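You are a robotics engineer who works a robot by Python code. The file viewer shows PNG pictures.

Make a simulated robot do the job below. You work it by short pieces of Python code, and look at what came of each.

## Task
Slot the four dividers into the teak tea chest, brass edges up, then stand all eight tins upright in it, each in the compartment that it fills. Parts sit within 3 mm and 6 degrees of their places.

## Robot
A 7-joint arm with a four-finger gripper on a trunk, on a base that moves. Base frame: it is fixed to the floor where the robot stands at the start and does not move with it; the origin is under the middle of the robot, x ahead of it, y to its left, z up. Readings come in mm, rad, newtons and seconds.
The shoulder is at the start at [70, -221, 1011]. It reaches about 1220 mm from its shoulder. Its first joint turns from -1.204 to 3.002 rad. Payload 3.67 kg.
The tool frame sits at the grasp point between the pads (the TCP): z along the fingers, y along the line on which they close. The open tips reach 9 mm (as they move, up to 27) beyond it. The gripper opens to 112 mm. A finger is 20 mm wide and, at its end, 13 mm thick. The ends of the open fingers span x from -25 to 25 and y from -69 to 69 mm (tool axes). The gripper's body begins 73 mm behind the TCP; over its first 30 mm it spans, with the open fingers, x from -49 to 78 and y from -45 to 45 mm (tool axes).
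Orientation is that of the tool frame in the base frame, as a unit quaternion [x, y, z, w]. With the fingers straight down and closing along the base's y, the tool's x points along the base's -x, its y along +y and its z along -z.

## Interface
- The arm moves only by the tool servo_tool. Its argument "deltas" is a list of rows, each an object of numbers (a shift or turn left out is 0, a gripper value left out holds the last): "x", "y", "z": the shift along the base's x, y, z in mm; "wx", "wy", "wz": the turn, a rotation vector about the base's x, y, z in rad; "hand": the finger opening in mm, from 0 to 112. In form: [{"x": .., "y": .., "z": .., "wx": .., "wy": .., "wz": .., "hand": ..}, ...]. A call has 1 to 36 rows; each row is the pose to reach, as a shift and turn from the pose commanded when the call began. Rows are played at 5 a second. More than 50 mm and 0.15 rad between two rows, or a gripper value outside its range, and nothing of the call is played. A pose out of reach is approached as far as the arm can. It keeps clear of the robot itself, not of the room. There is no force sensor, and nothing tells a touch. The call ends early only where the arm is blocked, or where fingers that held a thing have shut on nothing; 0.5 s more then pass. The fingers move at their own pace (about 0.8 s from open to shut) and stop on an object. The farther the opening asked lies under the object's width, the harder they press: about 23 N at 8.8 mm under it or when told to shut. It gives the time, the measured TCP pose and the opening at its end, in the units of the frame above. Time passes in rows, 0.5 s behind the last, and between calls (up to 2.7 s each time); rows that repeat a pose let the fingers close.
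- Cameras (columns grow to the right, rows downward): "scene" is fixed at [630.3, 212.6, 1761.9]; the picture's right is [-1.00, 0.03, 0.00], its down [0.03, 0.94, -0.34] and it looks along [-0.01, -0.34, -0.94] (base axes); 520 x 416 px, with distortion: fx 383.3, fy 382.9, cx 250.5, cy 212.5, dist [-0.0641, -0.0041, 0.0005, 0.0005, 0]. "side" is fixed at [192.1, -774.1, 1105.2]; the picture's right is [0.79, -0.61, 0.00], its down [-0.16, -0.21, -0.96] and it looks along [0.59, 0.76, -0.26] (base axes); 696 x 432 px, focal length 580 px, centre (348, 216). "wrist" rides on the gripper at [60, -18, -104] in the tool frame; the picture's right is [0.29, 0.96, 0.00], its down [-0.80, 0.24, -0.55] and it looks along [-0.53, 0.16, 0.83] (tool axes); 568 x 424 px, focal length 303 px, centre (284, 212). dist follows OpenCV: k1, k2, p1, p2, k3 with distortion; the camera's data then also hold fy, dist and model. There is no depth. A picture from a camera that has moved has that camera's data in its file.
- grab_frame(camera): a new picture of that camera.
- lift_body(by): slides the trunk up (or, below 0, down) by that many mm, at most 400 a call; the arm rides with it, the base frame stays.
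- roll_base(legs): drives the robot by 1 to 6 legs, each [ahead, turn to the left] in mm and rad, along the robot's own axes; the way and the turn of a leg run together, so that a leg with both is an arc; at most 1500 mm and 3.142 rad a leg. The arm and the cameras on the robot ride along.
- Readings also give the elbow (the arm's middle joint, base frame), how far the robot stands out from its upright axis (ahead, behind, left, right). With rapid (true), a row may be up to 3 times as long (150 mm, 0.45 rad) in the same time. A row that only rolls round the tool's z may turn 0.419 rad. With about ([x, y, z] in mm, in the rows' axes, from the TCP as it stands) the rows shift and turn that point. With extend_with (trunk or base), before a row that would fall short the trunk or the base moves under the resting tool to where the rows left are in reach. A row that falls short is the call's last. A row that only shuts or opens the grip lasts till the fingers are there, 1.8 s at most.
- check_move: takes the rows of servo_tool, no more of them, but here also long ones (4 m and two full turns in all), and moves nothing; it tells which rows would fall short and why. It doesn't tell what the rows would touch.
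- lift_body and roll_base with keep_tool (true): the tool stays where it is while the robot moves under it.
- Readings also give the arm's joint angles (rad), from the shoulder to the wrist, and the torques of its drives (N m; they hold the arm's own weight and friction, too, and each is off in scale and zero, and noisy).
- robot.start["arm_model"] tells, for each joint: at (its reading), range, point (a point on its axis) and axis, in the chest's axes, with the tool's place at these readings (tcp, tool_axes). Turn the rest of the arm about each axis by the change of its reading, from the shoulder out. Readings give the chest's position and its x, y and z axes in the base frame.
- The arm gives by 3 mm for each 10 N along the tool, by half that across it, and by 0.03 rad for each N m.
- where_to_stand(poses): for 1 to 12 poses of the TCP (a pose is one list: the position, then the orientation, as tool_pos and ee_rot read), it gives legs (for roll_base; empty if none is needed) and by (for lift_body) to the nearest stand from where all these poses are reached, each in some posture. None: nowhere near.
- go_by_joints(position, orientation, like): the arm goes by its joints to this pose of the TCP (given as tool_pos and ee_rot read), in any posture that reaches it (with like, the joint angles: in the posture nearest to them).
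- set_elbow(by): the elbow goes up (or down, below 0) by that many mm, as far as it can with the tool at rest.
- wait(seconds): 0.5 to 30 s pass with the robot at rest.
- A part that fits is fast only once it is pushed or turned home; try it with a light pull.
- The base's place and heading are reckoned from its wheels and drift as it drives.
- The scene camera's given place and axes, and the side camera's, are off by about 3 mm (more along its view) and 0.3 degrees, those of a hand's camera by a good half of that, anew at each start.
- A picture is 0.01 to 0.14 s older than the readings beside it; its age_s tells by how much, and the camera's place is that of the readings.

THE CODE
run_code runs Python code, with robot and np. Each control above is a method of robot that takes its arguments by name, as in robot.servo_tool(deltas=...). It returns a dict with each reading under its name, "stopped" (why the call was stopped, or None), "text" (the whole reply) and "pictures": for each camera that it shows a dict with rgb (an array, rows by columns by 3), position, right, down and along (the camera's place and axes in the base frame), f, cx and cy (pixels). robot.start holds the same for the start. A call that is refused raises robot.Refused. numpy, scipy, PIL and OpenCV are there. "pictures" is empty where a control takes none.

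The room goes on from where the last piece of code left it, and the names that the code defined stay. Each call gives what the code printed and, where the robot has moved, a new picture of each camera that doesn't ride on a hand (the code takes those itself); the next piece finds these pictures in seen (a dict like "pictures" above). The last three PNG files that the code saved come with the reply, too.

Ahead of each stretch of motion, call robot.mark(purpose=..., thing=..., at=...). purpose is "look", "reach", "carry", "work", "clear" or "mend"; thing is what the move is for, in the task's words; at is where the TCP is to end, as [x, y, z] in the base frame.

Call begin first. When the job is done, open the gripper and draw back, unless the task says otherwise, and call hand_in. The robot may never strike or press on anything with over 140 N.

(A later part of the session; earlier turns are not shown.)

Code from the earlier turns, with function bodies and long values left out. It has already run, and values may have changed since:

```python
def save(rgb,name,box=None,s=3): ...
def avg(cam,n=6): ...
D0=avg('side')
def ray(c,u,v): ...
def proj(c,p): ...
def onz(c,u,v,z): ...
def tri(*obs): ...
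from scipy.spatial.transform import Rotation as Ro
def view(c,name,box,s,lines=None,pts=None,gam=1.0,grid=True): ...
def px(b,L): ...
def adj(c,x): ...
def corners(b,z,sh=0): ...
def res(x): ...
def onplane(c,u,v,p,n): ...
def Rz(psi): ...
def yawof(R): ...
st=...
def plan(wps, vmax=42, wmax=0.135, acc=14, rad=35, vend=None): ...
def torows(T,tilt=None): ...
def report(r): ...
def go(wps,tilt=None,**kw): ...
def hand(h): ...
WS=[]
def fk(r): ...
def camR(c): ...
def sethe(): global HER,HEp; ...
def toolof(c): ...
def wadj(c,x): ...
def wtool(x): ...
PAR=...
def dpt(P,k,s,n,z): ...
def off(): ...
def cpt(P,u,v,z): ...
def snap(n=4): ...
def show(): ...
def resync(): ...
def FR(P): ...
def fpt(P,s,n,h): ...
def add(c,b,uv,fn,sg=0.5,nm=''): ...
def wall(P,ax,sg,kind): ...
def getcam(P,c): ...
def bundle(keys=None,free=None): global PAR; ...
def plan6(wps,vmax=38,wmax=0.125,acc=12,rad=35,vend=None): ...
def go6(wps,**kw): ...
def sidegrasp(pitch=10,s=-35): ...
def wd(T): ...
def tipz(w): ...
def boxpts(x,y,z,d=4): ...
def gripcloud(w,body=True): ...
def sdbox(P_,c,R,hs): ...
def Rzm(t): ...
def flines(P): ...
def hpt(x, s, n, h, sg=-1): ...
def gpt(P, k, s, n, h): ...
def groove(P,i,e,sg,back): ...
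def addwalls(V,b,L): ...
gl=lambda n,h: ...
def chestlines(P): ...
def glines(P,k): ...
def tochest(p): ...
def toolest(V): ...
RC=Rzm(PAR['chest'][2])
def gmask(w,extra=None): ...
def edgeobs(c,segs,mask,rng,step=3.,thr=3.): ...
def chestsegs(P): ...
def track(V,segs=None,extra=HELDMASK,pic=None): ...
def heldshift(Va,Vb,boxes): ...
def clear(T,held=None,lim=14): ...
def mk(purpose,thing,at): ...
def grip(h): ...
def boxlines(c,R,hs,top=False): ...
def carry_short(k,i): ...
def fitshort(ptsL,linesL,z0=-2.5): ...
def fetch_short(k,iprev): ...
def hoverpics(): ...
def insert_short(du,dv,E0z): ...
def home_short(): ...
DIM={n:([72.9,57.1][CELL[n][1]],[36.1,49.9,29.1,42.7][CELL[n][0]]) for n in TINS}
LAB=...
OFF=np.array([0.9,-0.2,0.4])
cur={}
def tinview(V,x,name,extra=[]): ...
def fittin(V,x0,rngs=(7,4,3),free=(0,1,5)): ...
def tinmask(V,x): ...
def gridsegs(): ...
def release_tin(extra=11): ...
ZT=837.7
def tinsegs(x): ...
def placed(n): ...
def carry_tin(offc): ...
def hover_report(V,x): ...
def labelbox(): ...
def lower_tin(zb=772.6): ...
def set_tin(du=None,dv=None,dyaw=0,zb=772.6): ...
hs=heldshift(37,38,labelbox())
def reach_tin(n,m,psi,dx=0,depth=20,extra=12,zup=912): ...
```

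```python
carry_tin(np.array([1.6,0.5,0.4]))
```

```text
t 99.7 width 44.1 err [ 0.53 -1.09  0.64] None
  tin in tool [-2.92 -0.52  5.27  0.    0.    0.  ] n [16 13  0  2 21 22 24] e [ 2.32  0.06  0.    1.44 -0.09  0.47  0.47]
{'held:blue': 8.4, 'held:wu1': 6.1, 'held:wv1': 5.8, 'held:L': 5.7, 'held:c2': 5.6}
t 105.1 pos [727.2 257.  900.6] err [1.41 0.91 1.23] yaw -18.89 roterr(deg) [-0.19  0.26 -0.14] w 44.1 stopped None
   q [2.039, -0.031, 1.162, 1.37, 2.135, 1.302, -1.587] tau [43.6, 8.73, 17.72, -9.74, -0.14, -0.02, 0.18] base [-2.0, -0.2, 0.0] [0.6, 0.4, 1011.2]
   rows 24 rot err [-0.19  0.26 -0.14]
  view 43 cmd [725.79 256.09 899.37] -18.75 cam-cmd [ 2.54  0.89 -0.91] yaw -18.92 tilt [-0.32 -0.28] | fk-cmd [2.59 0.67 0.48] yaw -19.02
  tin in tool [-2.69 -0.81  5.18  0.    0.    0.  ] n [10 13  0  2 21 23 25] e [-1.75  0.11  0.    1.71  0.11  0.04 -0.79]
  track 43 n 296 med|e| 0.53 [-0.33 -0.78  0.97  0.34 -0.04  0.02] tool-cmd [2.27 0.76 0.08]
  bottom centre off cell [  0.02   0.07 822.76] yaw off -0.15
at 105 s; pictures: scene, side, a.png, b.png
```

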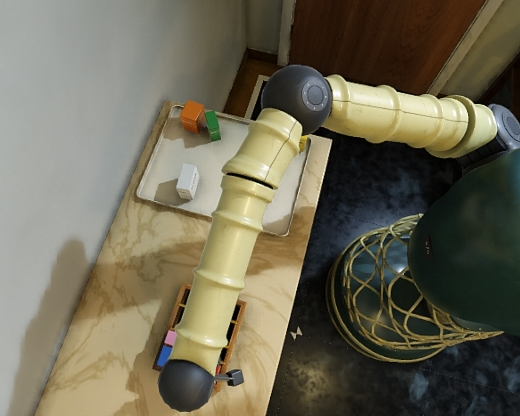

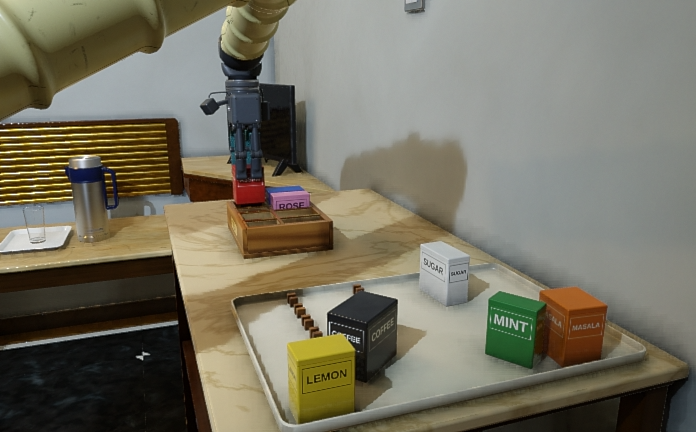

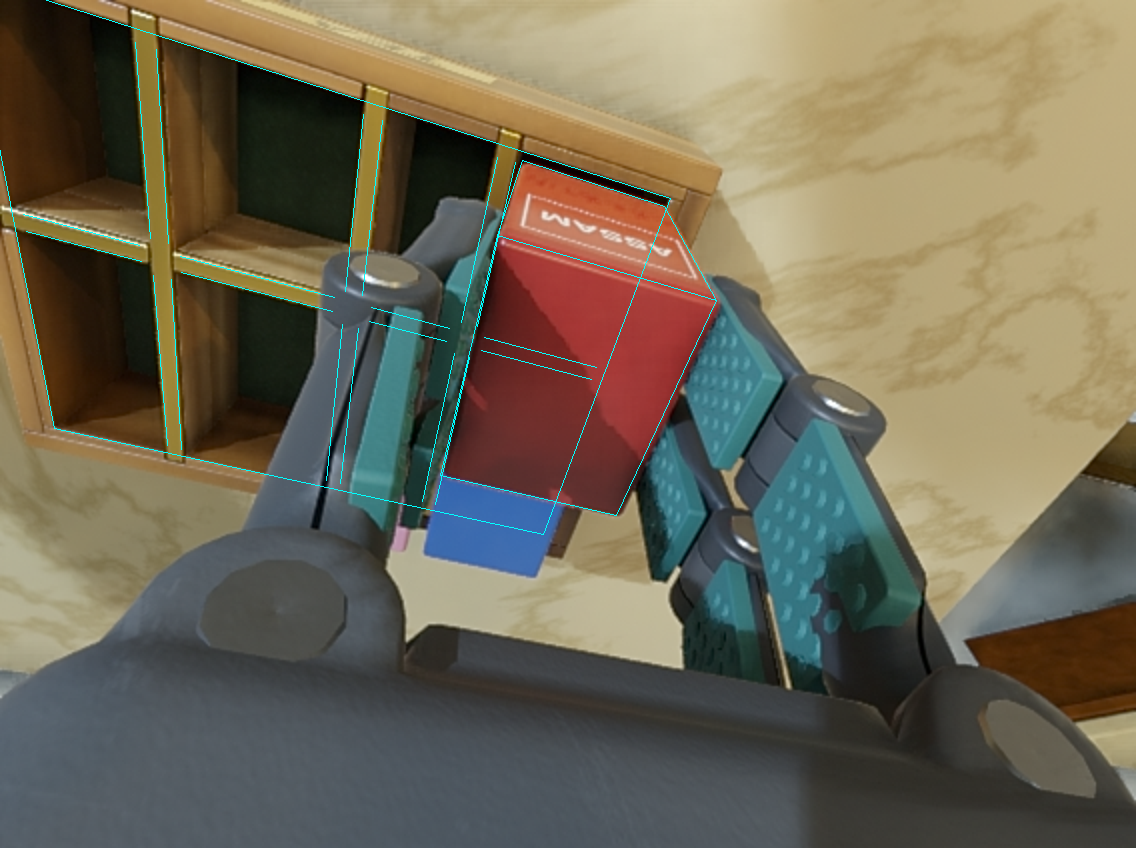

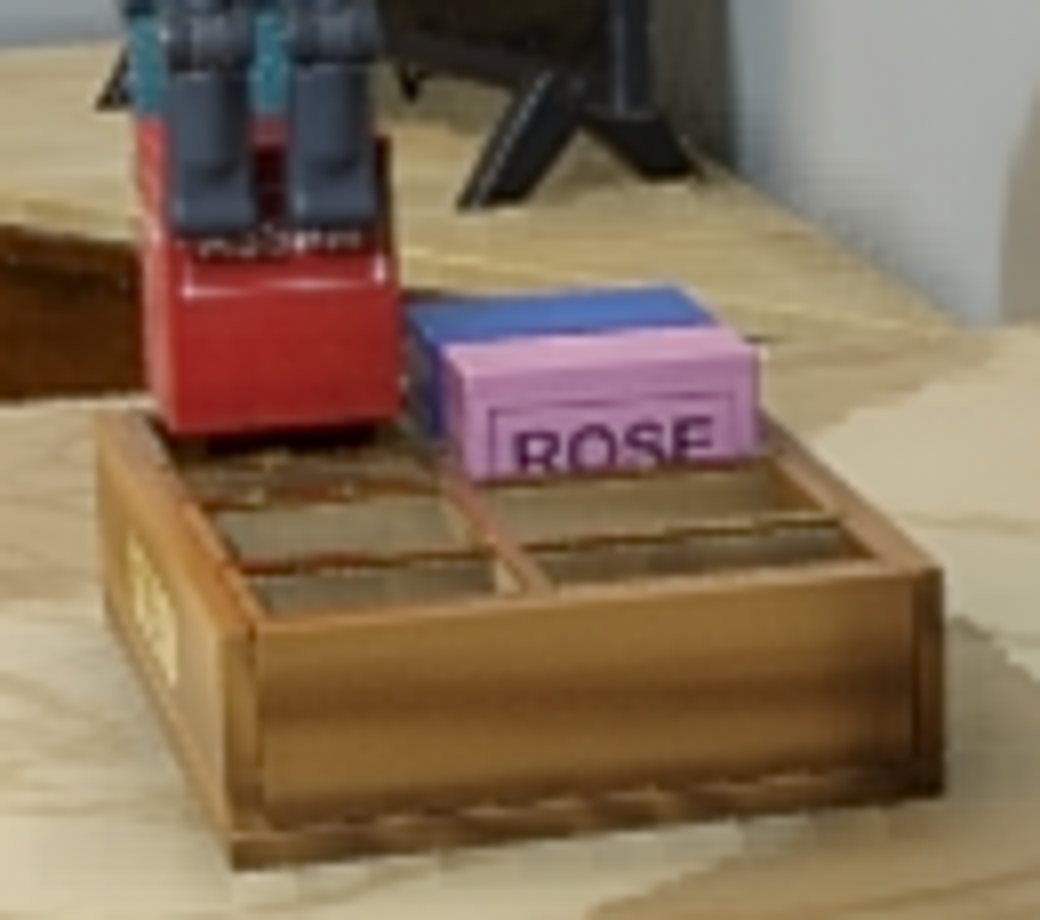

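```python
def set_tin1(du=None,dv=None,zb=772.6):
    b=cur['b']; V0=len(WS)-1
    du=-b[0] if du is None else du; dv=-b[1] if dv is None else dv; l=RC@[du,dv,0]; D=b[2]-zb
    zs=np.r_[1,3.5,7.5,13,13+(D-13)*np.array([.24,.52,.77,.93,1])]
    r=robot.servo_tool(deltas=[dict(x=float(l[0]),y=float(l[1]),z=float(-z)) for z in zs]); st['p']=st['p']+l-[0,0,D]; report(r)
    if r['stopped']: raise RuntimeError(r['text'])
    snap(); V=len(WS)-1; print(heldshift(V0,V,labelbox())); hover_report(V,cur['x'])
set_tin1(0,0)
```

```text
t 107.2 pos [727.4 256.4 848.5] err [ 1.61  0.31 -0.71] yaw -19.00 roterr(deg) [-0.09  0.13 -0.25] w 44.1 stopped None
   q [1.99, -0.037, 1.134, 1.391, 2.093, 1.248, -1.564] tau [44.71, 7.29, 17.21, -9.41, -0.18, -0.02, 0.09] base [-2.0, -0.2, 0.0] [-0.3, -0.3, 1011.2]
[(0, 0, 0.86)]
  track 44 n 205 med|e| 0.73 [ 0.31 -1.13  2.9   0.2   0.04  0.14] tool-cmd [0.47 0.73 1.11]
  bottom centre off cell [ -0.65   1.7  773.63] yaw off -0.02
at 107 s; pictures: scene, side, a.png, b.png
```

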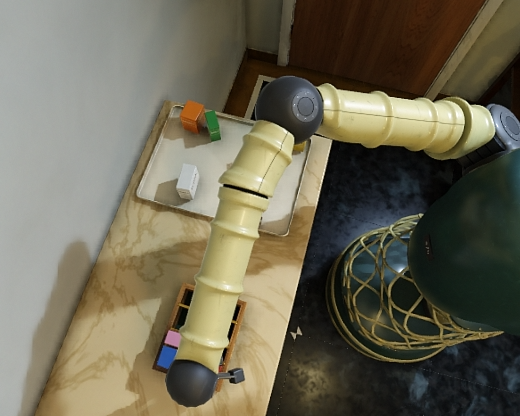

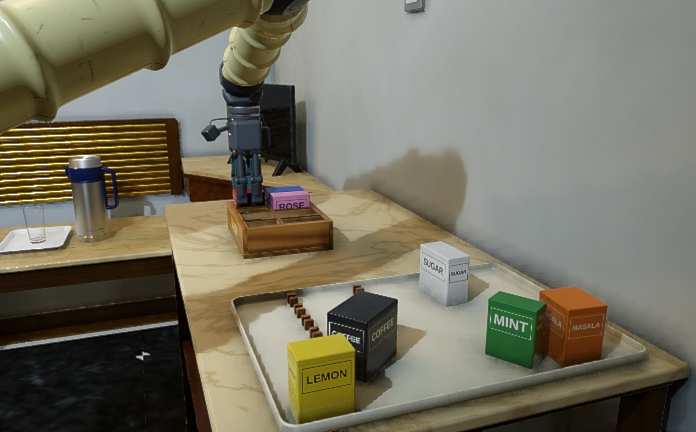

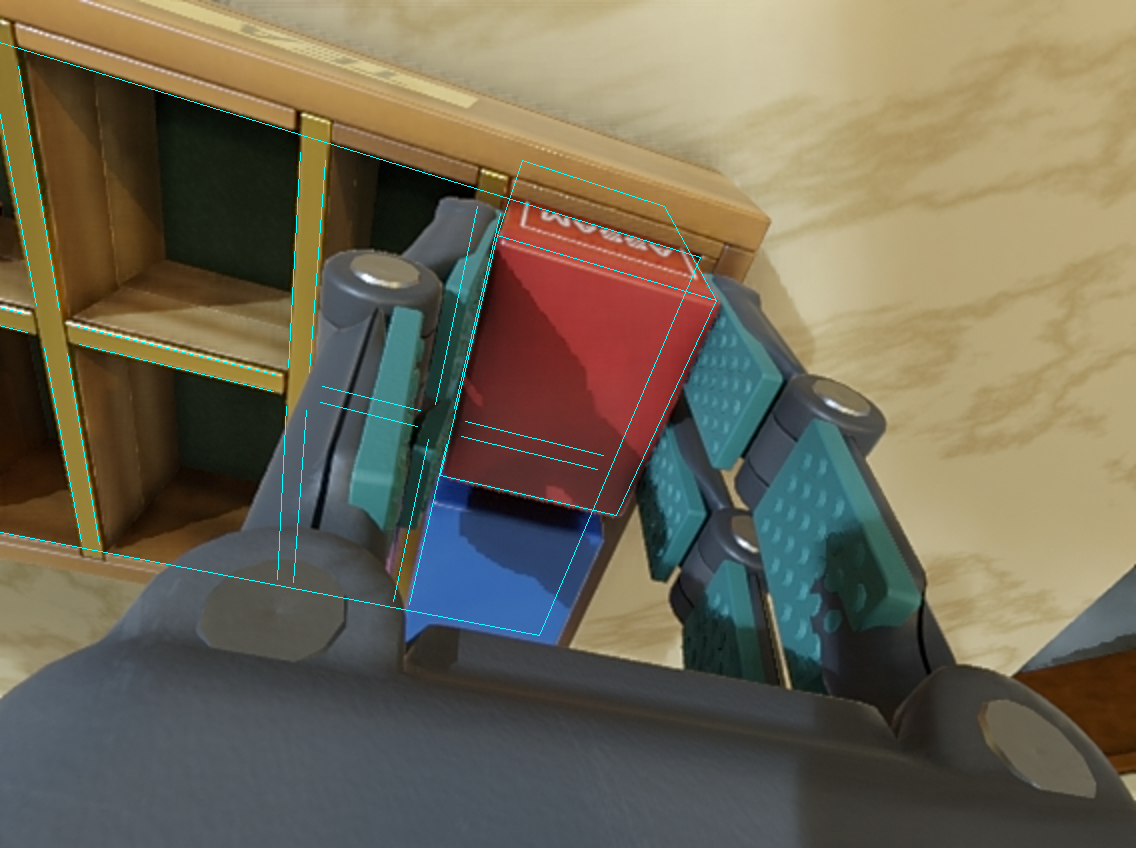

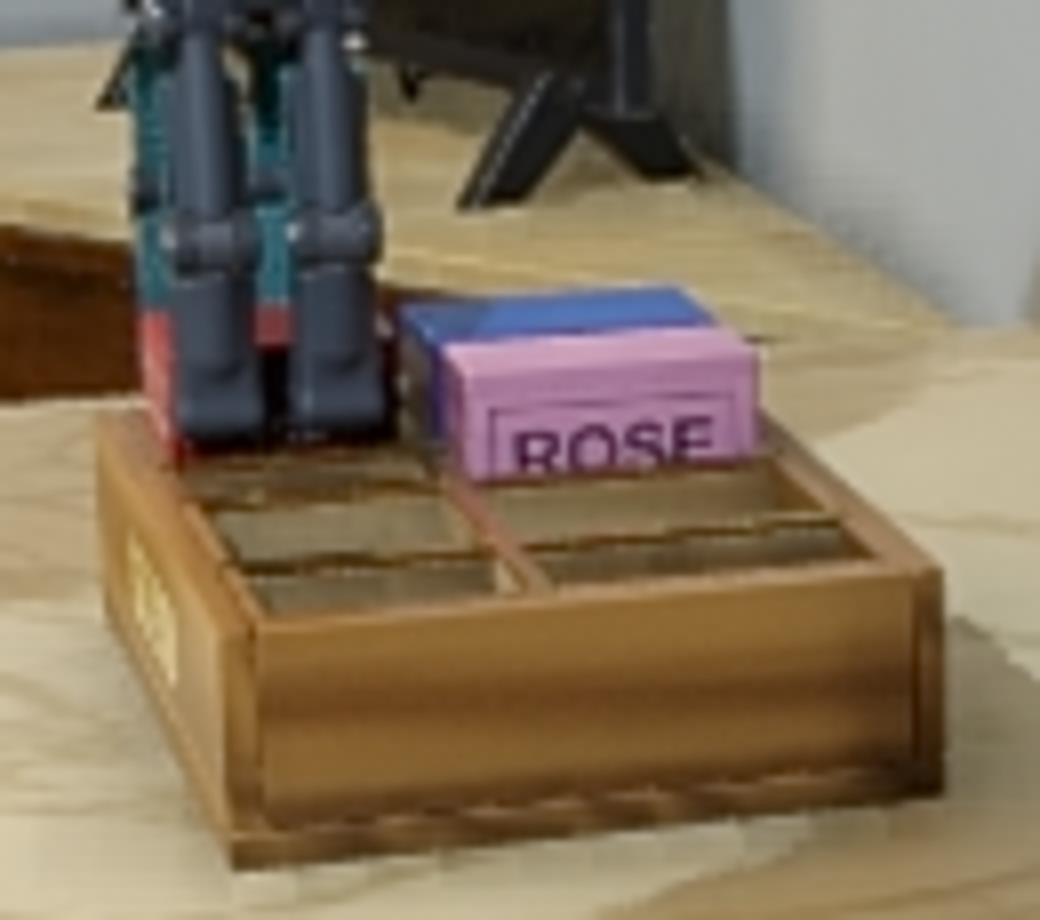

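```python
release_tin()
reach_tin('white','w',np.degrees(PAR['white'][2])-180)
assert np.abs(cur['x'][:2]).max()<3
import shutil; shutil.copy('a.png','c.png')
carry_tin(np.array([1.2,0.4,0.4]))
```

```text
t 107.8 width 53.9 err [ 1.71  0.21 -0.61] None
  tin in tool [-2.69 -0.81  5.85  0.    0.    0.  ] n [20 13 11  7  4 31 21] e [-1.57  0.62 -0.39  2.04 -2.64  0.27 -0.13]
{'g:wu1': 7.5, 'g:wv1': 7.7, 'g:c2': 7.3, 'g:red': 5.0, 'g:white': 6.0}
t 112.1 pos [ 785.5 -230.3  843. ] err [-0.26 -1.03  0.77] yaw -102.66 roterr(deg) [ 0.07 -0.09 -0.01] w 48.0 stopped None
   q [2.231, 0.6, 0.696, 1.691, 2.101, 1.114, -0.627] tau [41.04, -10.65, 16.21, -8.41, -0.24, -0.13, 0.12] base [-2.0, -0.2, 0.0] [-0.5, -0.7, 1011.1]
   rows 19 rot err [ 0.07 -0.09 -0.01]
  view 46 cmd [ 785.76 -229.27  842.23] -102.65 cam-cmd [ 0.8  -0.34  0.79] yaw -102.56 tilt [-0.   -0.11] | fk-cmd [ 0.56 -1.07  1.07] yaw -102.60
  tin in tool [-0.03 -1.28  4.93  0.    0.    0.22] n [14 10 18 12 17 35 35] e [ 1.52  1.4   0.53 -0.89 -0.23  0.25  0.44]
t 113.1 width 36.6 err [ 0.94  0.87 -0.03] None
  tin in tool [-0.32 -0.83  5.5   0.    0.    0.  ] n [12  9  2  6 17 33 35] e [ 1.21  0.19 -0.39  1.73 -0.12  0.35 -0.04]
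{'held:wu-1': 5.9, 'held:wv-1': 6.0, 'held:L': 5.7, 'held:c0': 5.7}
t 117.5 pos [751.8  95.3 899.6] err [ 0.37 -0.11 -0.  ] yaw -18.89 roterr(deg) [-0.09  0.13 -0.14] w 36.6 stopped None
   q [2.082, 0.232, 1.093, 1.566, 2.094, 1.267, -1.681] tau [45.3, 2.08, 18.32, -8.64, -0.03, -0.12, 0.17] base [-2.0, -0.2, 0.0] [-0.2, -0.6, 1011.1]
   rows 20 rot err [-0.09  0.13 -0.14]
  view 48 cmd [751.43  95.41 899.6 ] -18.75 cam-cmd [ 1.23  0.67 -1.3 ] yaw -18.90 tilt [-0.09  0.04] | fk-cmd [0.97 0.74 0.36] yaw -18.92
  tin in tool [ 0.06 -1.09  5.28  0.    0.    0.  ] n [17  8  2  5 17 35 35] e [ 0.1  -0.03 -0.34  1.49 -0.03  0.37 -0.11]
  track 48 n 96 med|e| 0.62 [ 0.92  0.94  1.09 -0.   -0.01  0.08] tool-cmd [ 2.16  1.7  -0.2 ]
  bottom centre off cell [  1.13   0.01 822.62] yaw off -0.07
at 117 s; pictures: scene, side, c.png, a.png, b.png
```

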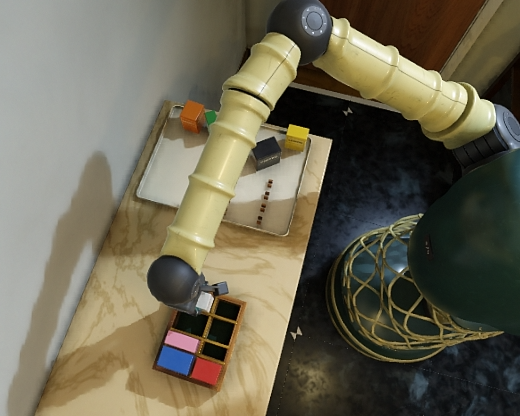

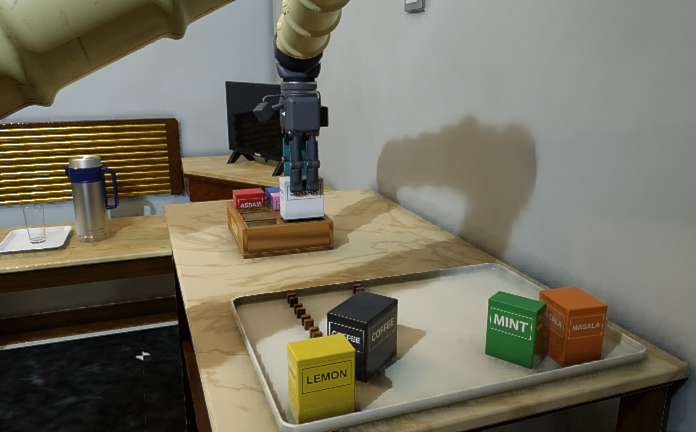

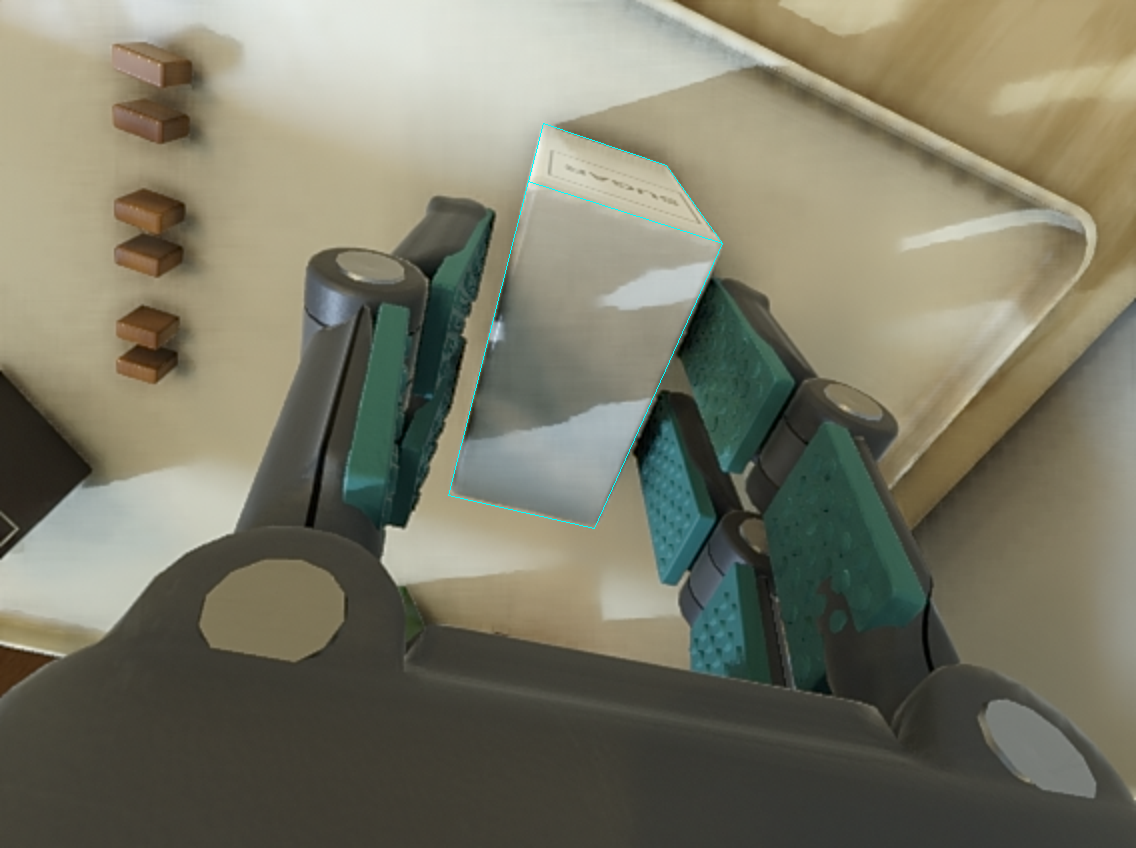

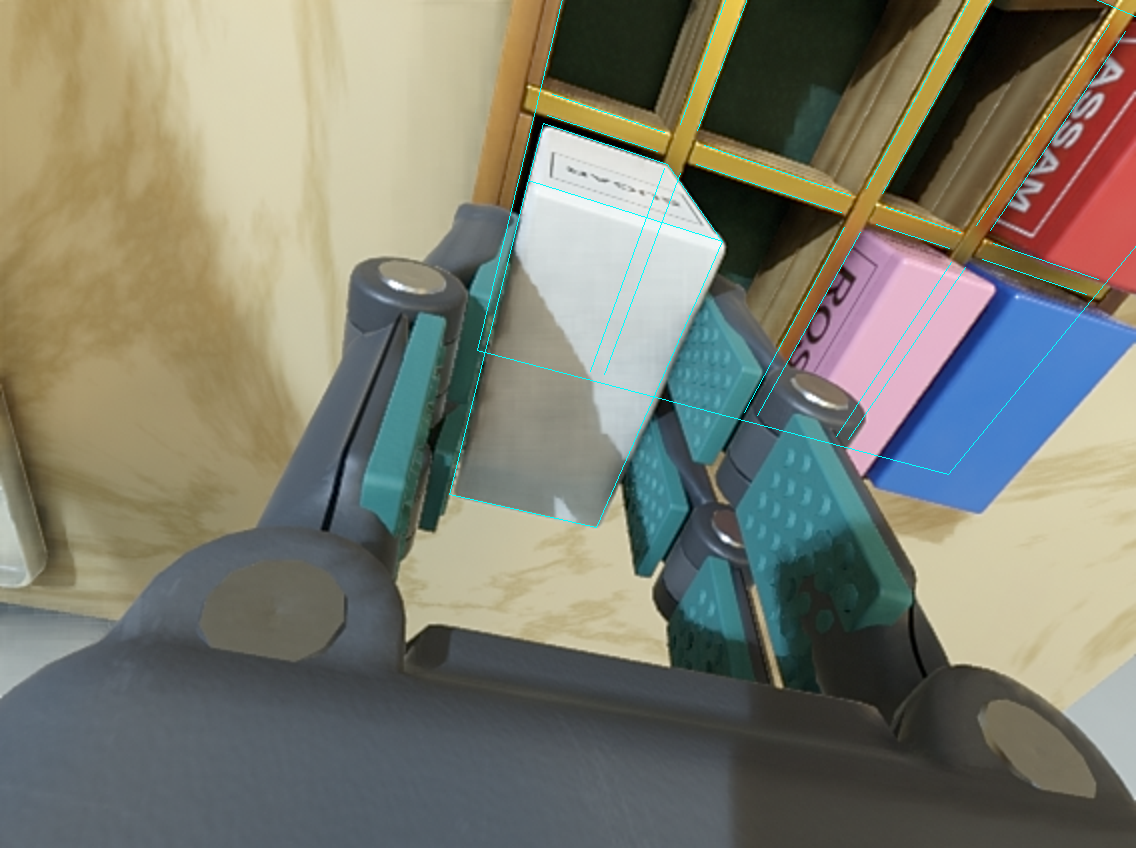

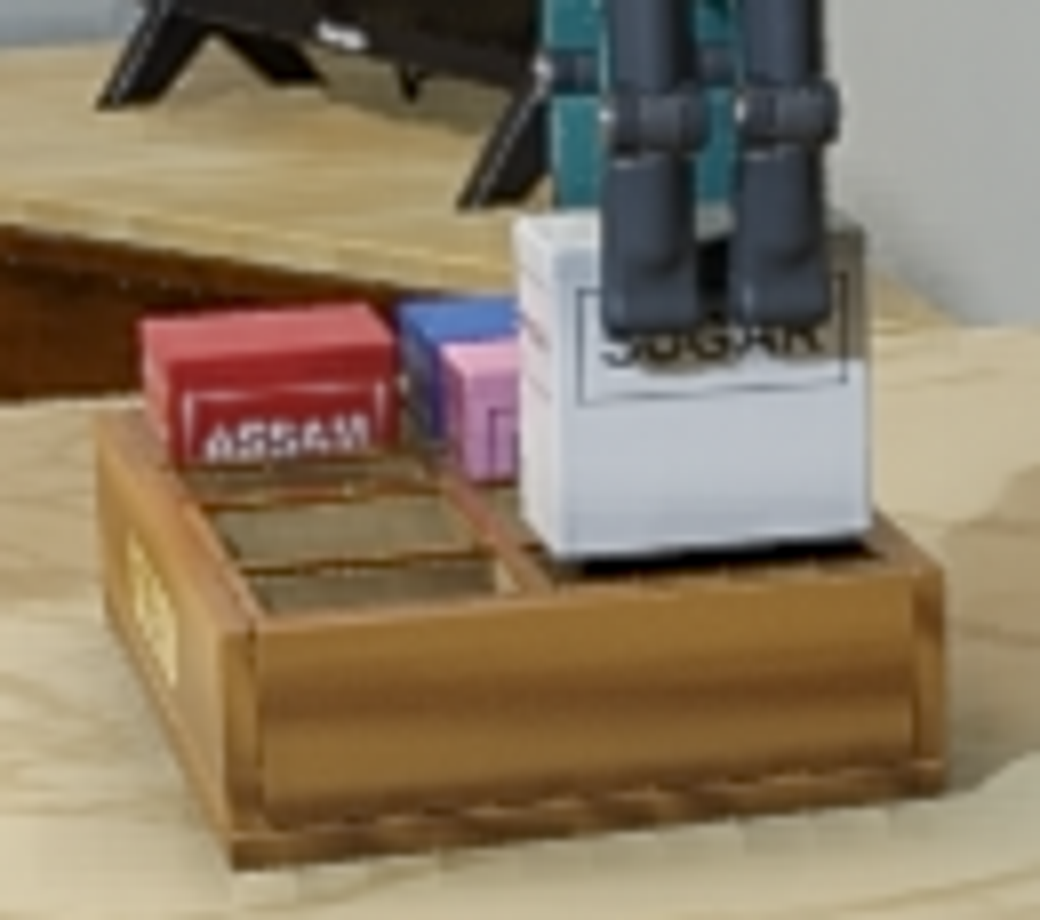

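```python
set_tin1(-.8,0.1)
```

```text
t 119.5 pos [751.3  94.8 848.5] err [ 0.22  0.12 -1.08] yaw -18.89 roterr(deg) [-0.09  0.13 -0.14] w 36.6 stopped None
   q [2.033, 0.227, 1.065, 1.585, 2.047, 1.211, -1.658] tau [45.33, 1.44, 17.73, -8.01, -0.2, -0.23, 0.21] base [-2.0, -0.2, 0.0] [-0.3, -0.5, 1011.1]
[(6, -3, 0.35)]
  track 49 n 74 med|e| 0.56 [ 0.07  0.14  0.43  0.06 -0.01  0.01] tool-cmd [1.76 1.32 0.17]
  bottom centre off cell [ -0.06   0.25 772.98] yaw off -0.15
at 120 s; pictures: scene, side, a.png, b.png
```

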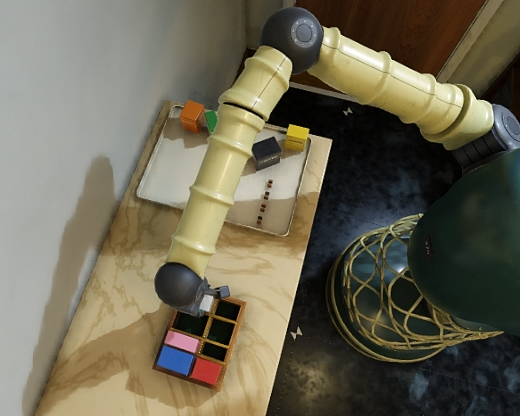

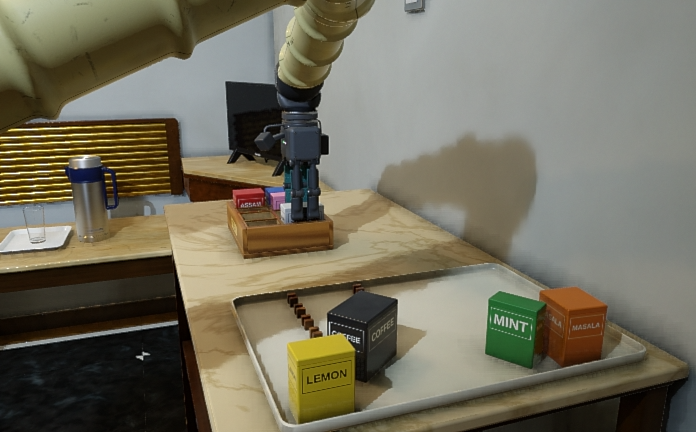

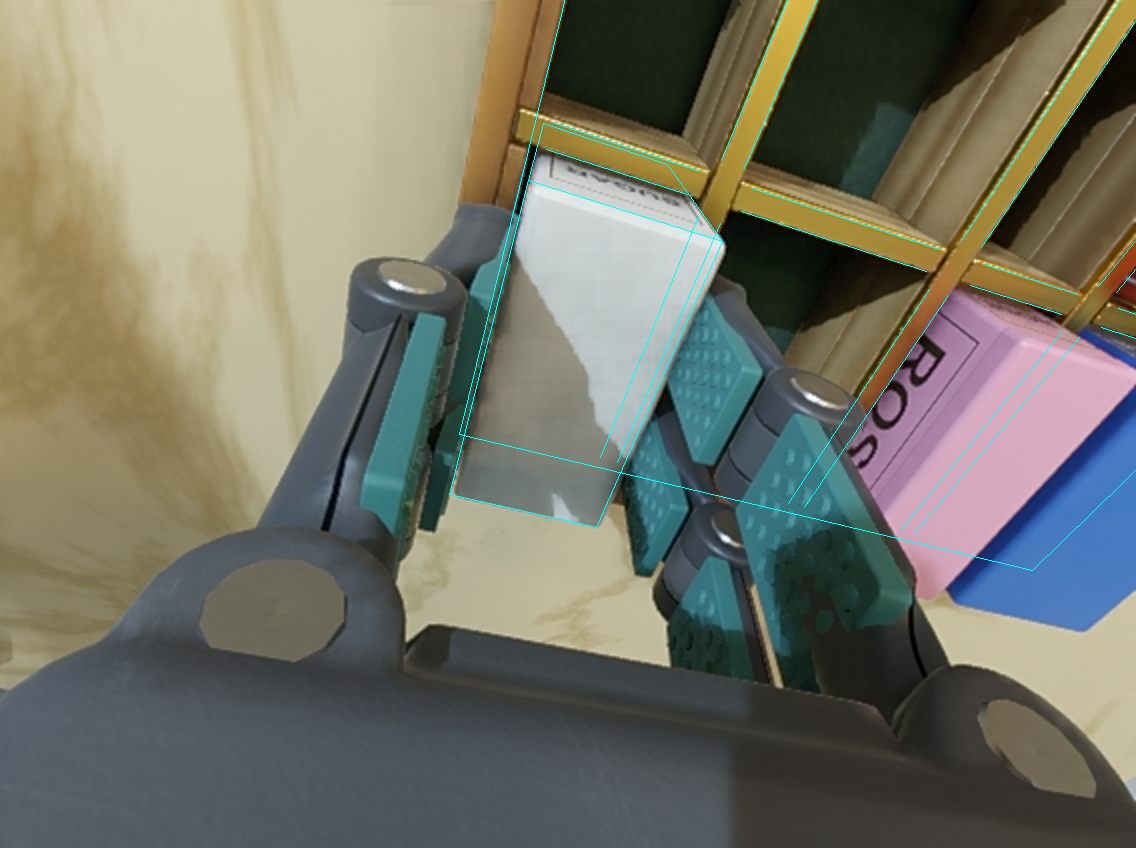

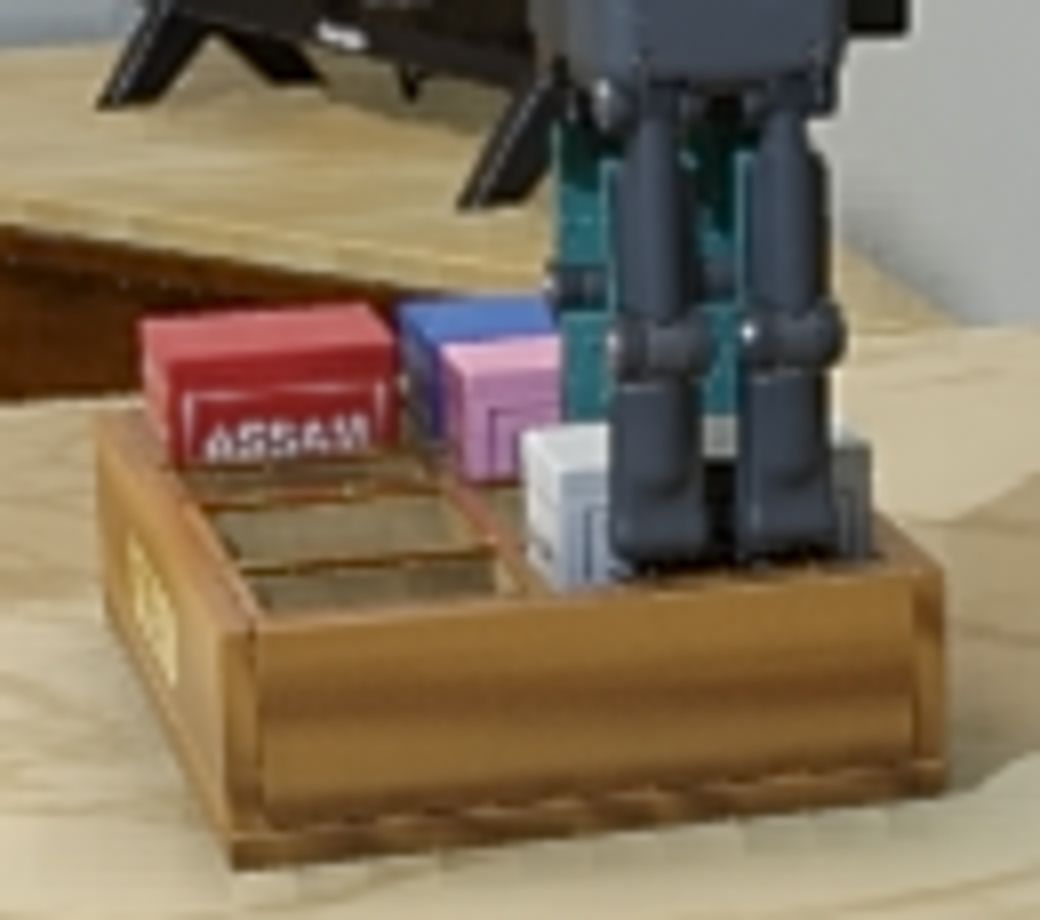

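```python
release_tin(); OFF=np.array([0.2,-0.4,0.4])
reach_tin('yellow','w',np.degrees(PAR['yellow'][2])-180)
```

```text
t 120.1 width 47.8 err [ 2.12  1.62 -0.68] None
  tin in tool [ 0.06 -1.09  6.35  0.    0.    0.  ] n [17  9 19 13 17 21 27] e [ 0.77 -0.1  -1.04  1.44  2.51  1.26  0.74]
{'g:wu-1': 7.3, 'g:c0': 7.1, 'g:white': 4.3, 'g:yellow': 6.0}
t 124.2 pos [ 478.1 -357.7  841.9] err [-0.33  0.78 -0.33] yaw -16.91 roterr(deg) [ 0.21 -0.15 -0.35] w 47.8 stopped None
   q [2.463, 1.375, 0.752, 2.396, 1.721, 1.501, -1.899] tau [18.53, -25.47, 16.53, -3.87, -0.19, -0.13, 0.11] base [-2.0, -0.2, 0.0] [-0.6, -1.3, 1010.8]
   rows 19 rot err [ 0.21 -0.15 -0.35]
  view 51 cmd [ 478.43 -358.48  842.23] -16.56 cam-cmd [ 0.76 -1.35 -1.  ] yaw -16.92 tilt [0.12 0.06] | fk-cmd [-0.67 -0.43  0.76] yaw -16.85
  tin in tool [ 0.99 -1.37  4.93  0.    0.   -0.41] n [ 4 12 15  6 17 33 34] e [-2.02  0.53  0.53  0.68 -0.    0.01  1.27]
at 124 s; pictures: scene, side, a.png
```

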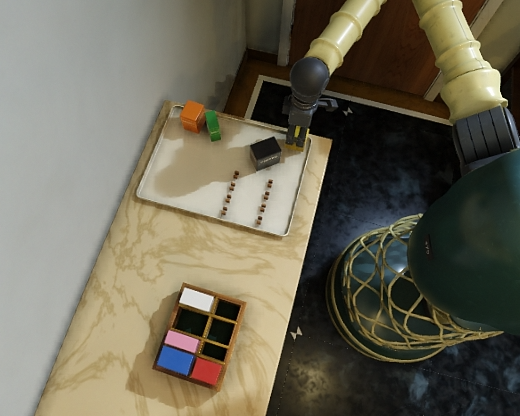

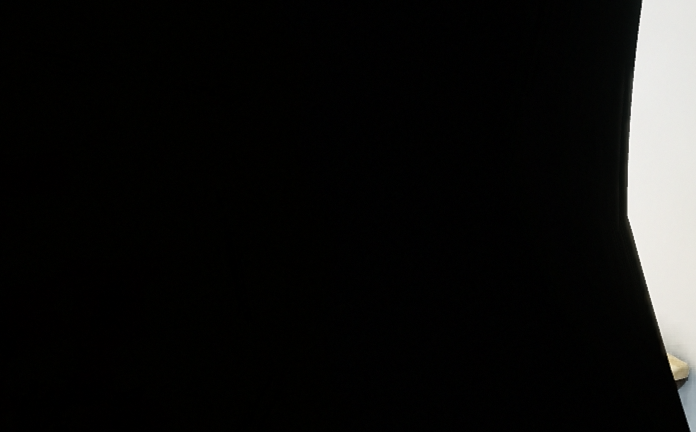

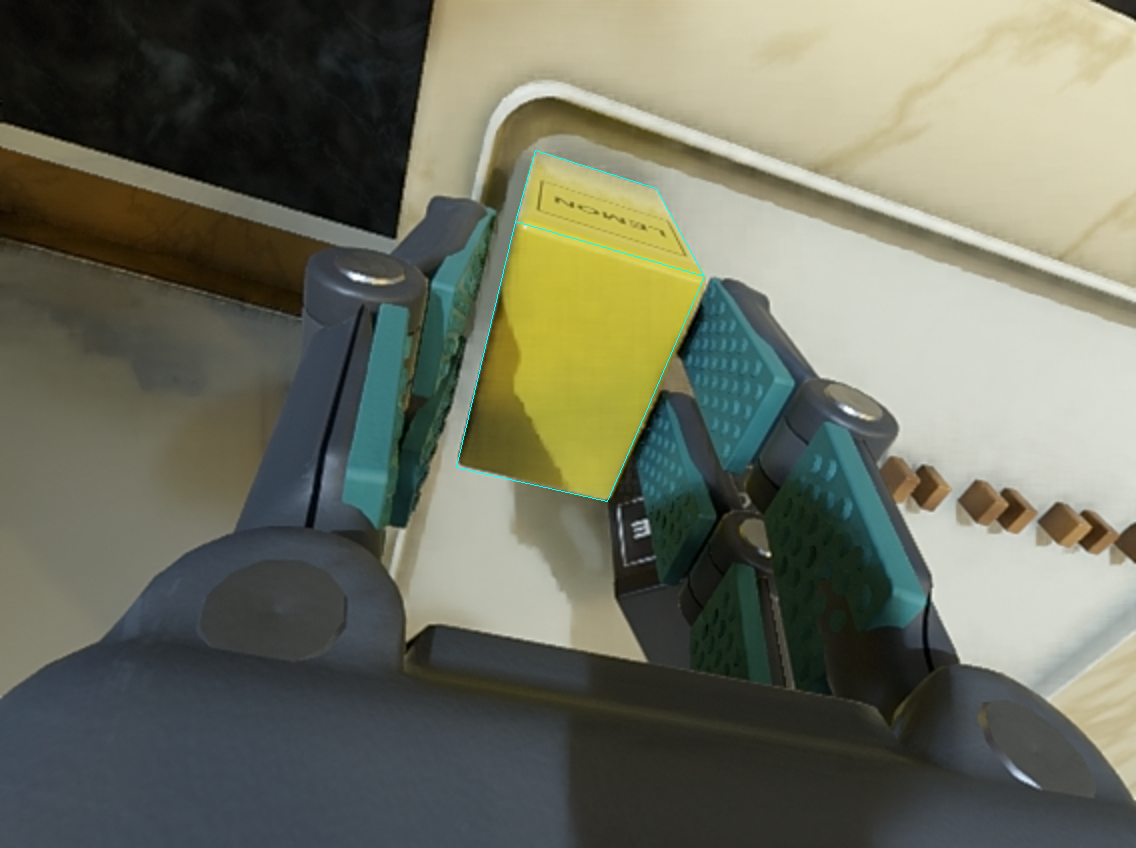

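```python
print(st['last']['text']); print(np.array(st['last']['elbow'])-D0['position'])
print(seen['side']['position'],seen['side']['along'])
for c in WS[-24:]: print(c['tp'],c['r']['elbow'])
```

```text
time_s: 124.2
tool_pos: [478.1, -357.7, 841.9]
ee_rot: [0.147, 0.989, 0.002, 0.001]
width: 47.8
joint angles: [2.463, 1.375, 0.752, 2.396, 1.721, 1.501, -1.899]
joint torques: [18.53, -25.47, 16.53, -3.87, -0.19, -0.13, 0.11]
elbow: [169.3, -726.7, 1091.4]
joints allow a turn about the tool's z of: [4.887, -1.047]
trunk travel left (down, up): [-459.0, 381.0]
robot x, y, heading: [-2.0, -0.2, 0.0]
stands out: [536.0, 280.0, 300.0, 816.0]
chest position: [-0.6, -1.3, 1010.8]
chest axes: [[1.0, -0.0002, -0.0001], [0.0002, 1.0, 0.0007], [0.0001, -0.0007, 1.0]]
[-22.8  47.4 -13.8]
[ 192.1 -774.1 1105.2] [ 0.59  0.76 -0.26]
[689.2 138.8 814.9] [545.9, -286.7, 1215.2]
[ 867.3 -238.6  841.7] [479.6, -502.6, 1174.2]
[ 866.8 -238.1  842.1] [479.6, -502.6, 1174.2]
[783.2 189.1 896.2] [551.4, -219.4, 1216.9]
[787.1 189.8 885.4] [549.7, -218.2, 1210.1]
[786.4 190.9 846.8] [558.9, -216.9, 1189.8]
[786.7 190.9 846.5] [559.4, -215.5, 1189.9]
[ 781.7 -322.3  837.7] [397.8, -580.2, 1199.8]
[ 781.6 -321.9  838.1] [397.8, -580.2, 1199.8]
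[799.3 233.3 896.1] [529.2, -147.4, 1245.8]
[798.6 230.8 883.9] [530.7, -145.1, 1242.4]
[800.9 231.7 844.6] [537.2, -142.0, 1225.3]
[798.6 231.7 844.3] [537.2, -142.0, 1225.3]
[ 671.5 -337.8  842. ] [320.5, -609.2, 1253.5]
[ 673.3 -338.7  842.6] [321.3, -608.9, 1251.7]
[727.2 257.  900.6] [535.3, -170.9, 1233.1]
[727.4 256.4 848.5] [552.7, -170.8, 1206.1]
[727.5 256.3 848.6] [552.7, -170.8, 1206.1]
[ 785.5 -230.3  843. ] [435.9, -496.9, 1259.4]
[ 786.7 -228.4  842.2] [437.9, -497.5, 1258.9]
[751.8  95.3 899.6] [524.7, -309.5, 1243.2]
[751.3  94.8 848.5] [540.5, -308.7, 1225.1]
[753.2  96.3 848.9] [539.0, -307.7, 1225.1]
[ 478.1 -357.7  841.9] [169.3, -726.7, 1091.4]
at 124 s; pictures: none, as the robot has not moved
```

```python
carry_tin(np.array([2.0,0.9,0.4]))
```

```text
t 125.3 width 37.3 err [-0.23  1.28 -0.43] None
  tin in tool [ 0.28 -1.18  5.27  0.    0.   -0.  ] n [ 7 11  0  1 16 29 29] e [-1.52  0.23  0.    3.19  0.04 -0.04  0.89]
{'held:wu-1': 5.7, 'held:wv1': 5.7, 'held:L': 6.0, 'held:c0': 6.0}
t 130.1 pos [682.7 118.6 899.6] err [0.52 0.17 0.23] yaw -18.76 roterr(deg) [ 0.06  0.34 -0.01] w 37.3 stopped None
   q [2.142, 0.22, 1.091, 1.714, 2.117, 1.208, -1.562] tau [41.35, 4.63, 17.76, -9.58, 0.06, 0.03, 0.1] base [-2.0, -0.2, 0.0] [0.2, -0.9, 1010.8]
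   rows 22 rot err [ 0.06  0.34 -0.01]
  view 53 cmd [682.18 118.43 899.37] -18.75 cam-cmd [ 0.91  1.63 -0.69] yaw -18.81 tilt [-0.29  0.03] | fk-cmd [0.49 0.73 0.51] yaw -18.74
  tin in tool [ 0.75 -1.22  4.37  0.    0.   -0.  ] n [14 11  0  1 17 26 29] e [-2.53  0.29  0.    2.72  0.07  0.35 -0.55]
  track 53 n 136 med|e| 0.38 [ 1.63 -0.8   0.29  0.13  0.05  0.11] tool-cmd [ 2.46  1.19 -0.45]
  bottom centre off cell [  0.2    0.63 823.05] yaw off 0.05
at 130 s; pictures: scene, side, a.png, b.png
```

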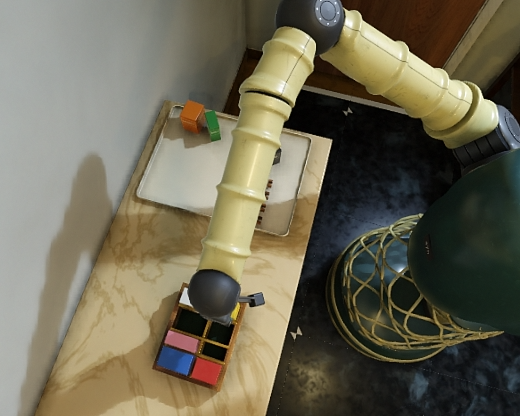

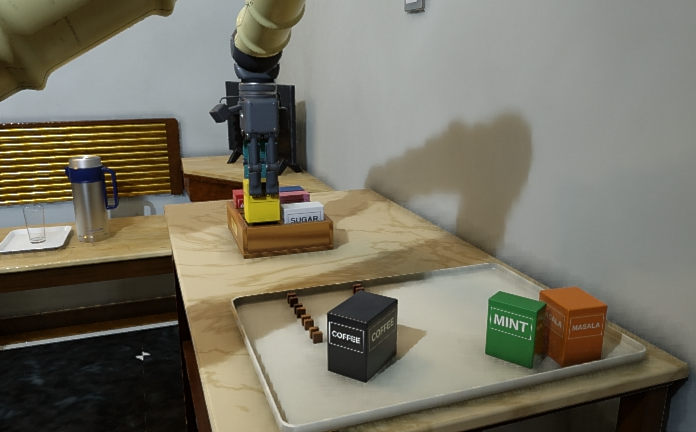

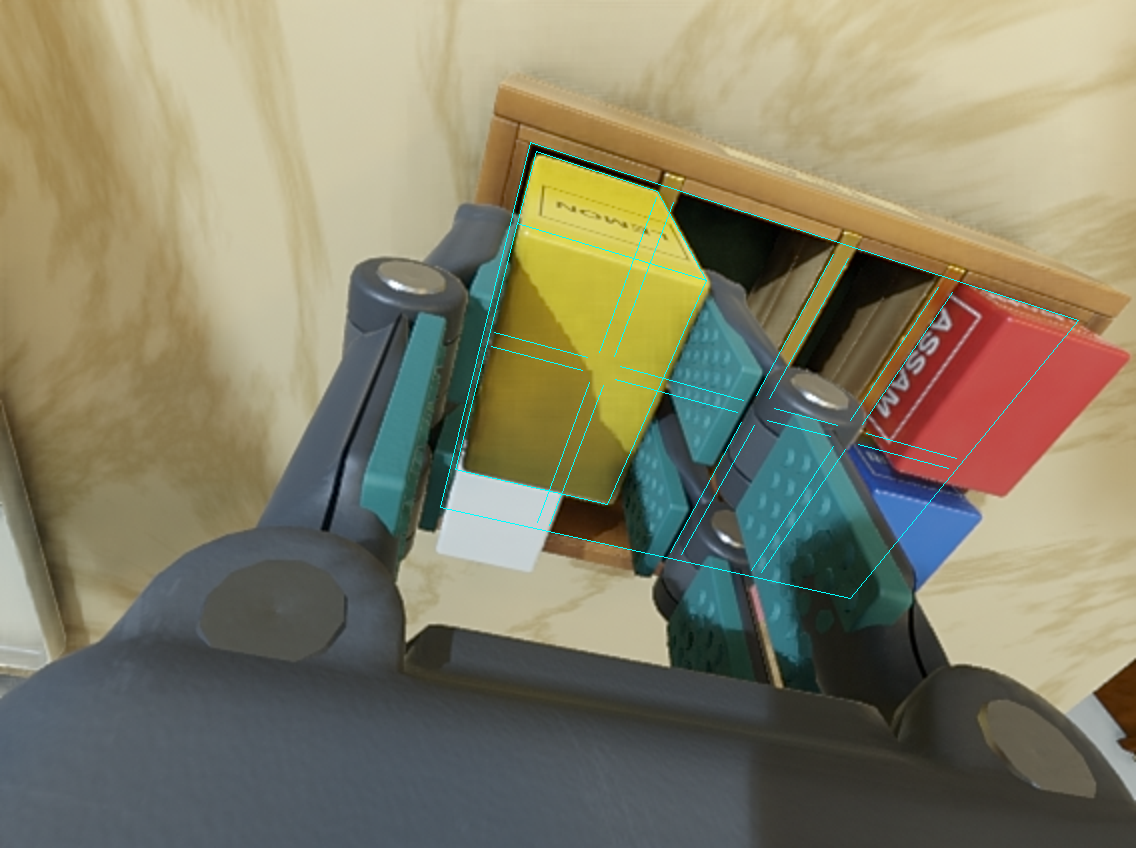

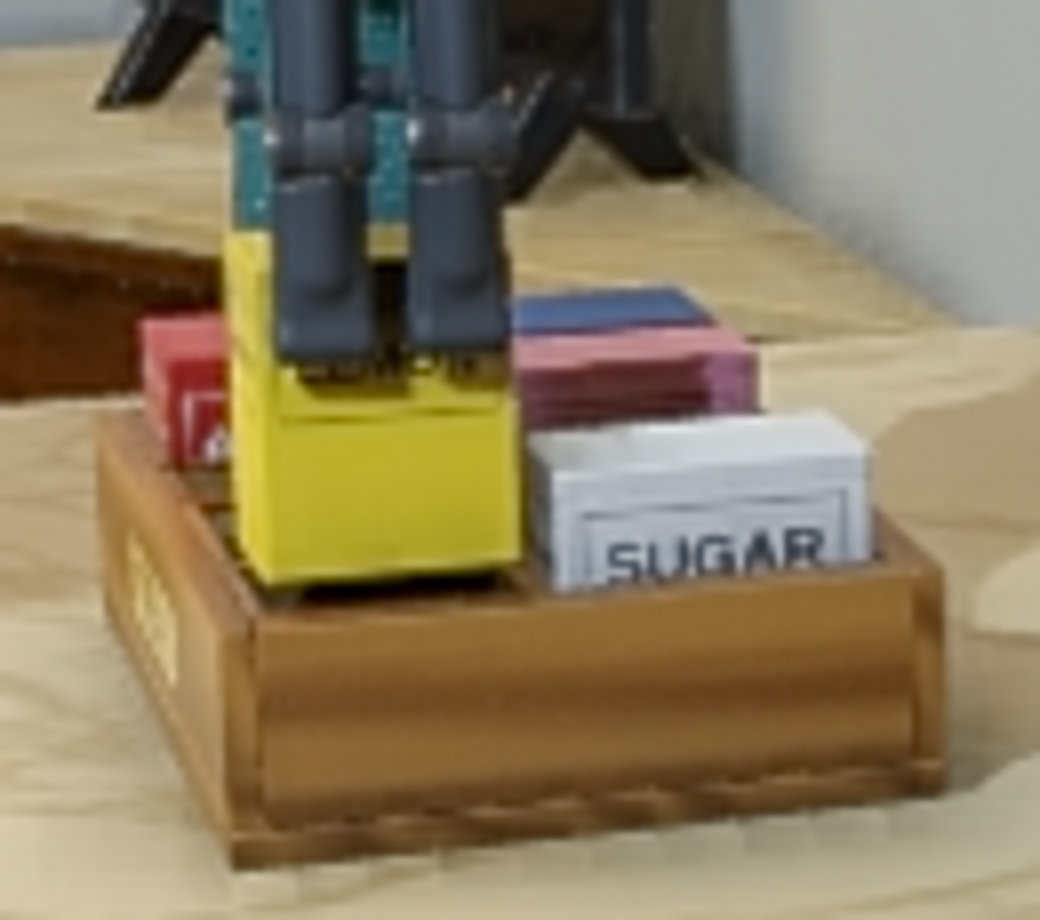

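```python
set_tin1(-.3,-.3,zb=772.8)
```

```text
t 132.4 pos [682.6 118.3 849.4] err [0.23 0.25 0.28] yaw -18.76 roterr(deg) [ 0.06  0.34 -0.01] w 37.3 stopped None
   q [2.101, 0.206, 1.047, 1.733, 2.073, 1.14, -1.539] tau [42.31, 3.37, 17.48, -9.61, -0.14, 0.01, 0.29] base [-2.0, -0.2, 0.0] [-0.0, -0.8, 1010.7]
[(0, 0, 0.54)]
  track 54 n 89 med|e| 0.57 [ 1.69  0.97 -0.5   0.04  0.01 -0.01] tool-cmd [1.28 0.83 0.34]
  bottom centre off cell [ -0.92   1.26 773.59] yaw off -0.17
at 132 s; pictures: scene, side, a.png, b.png
```

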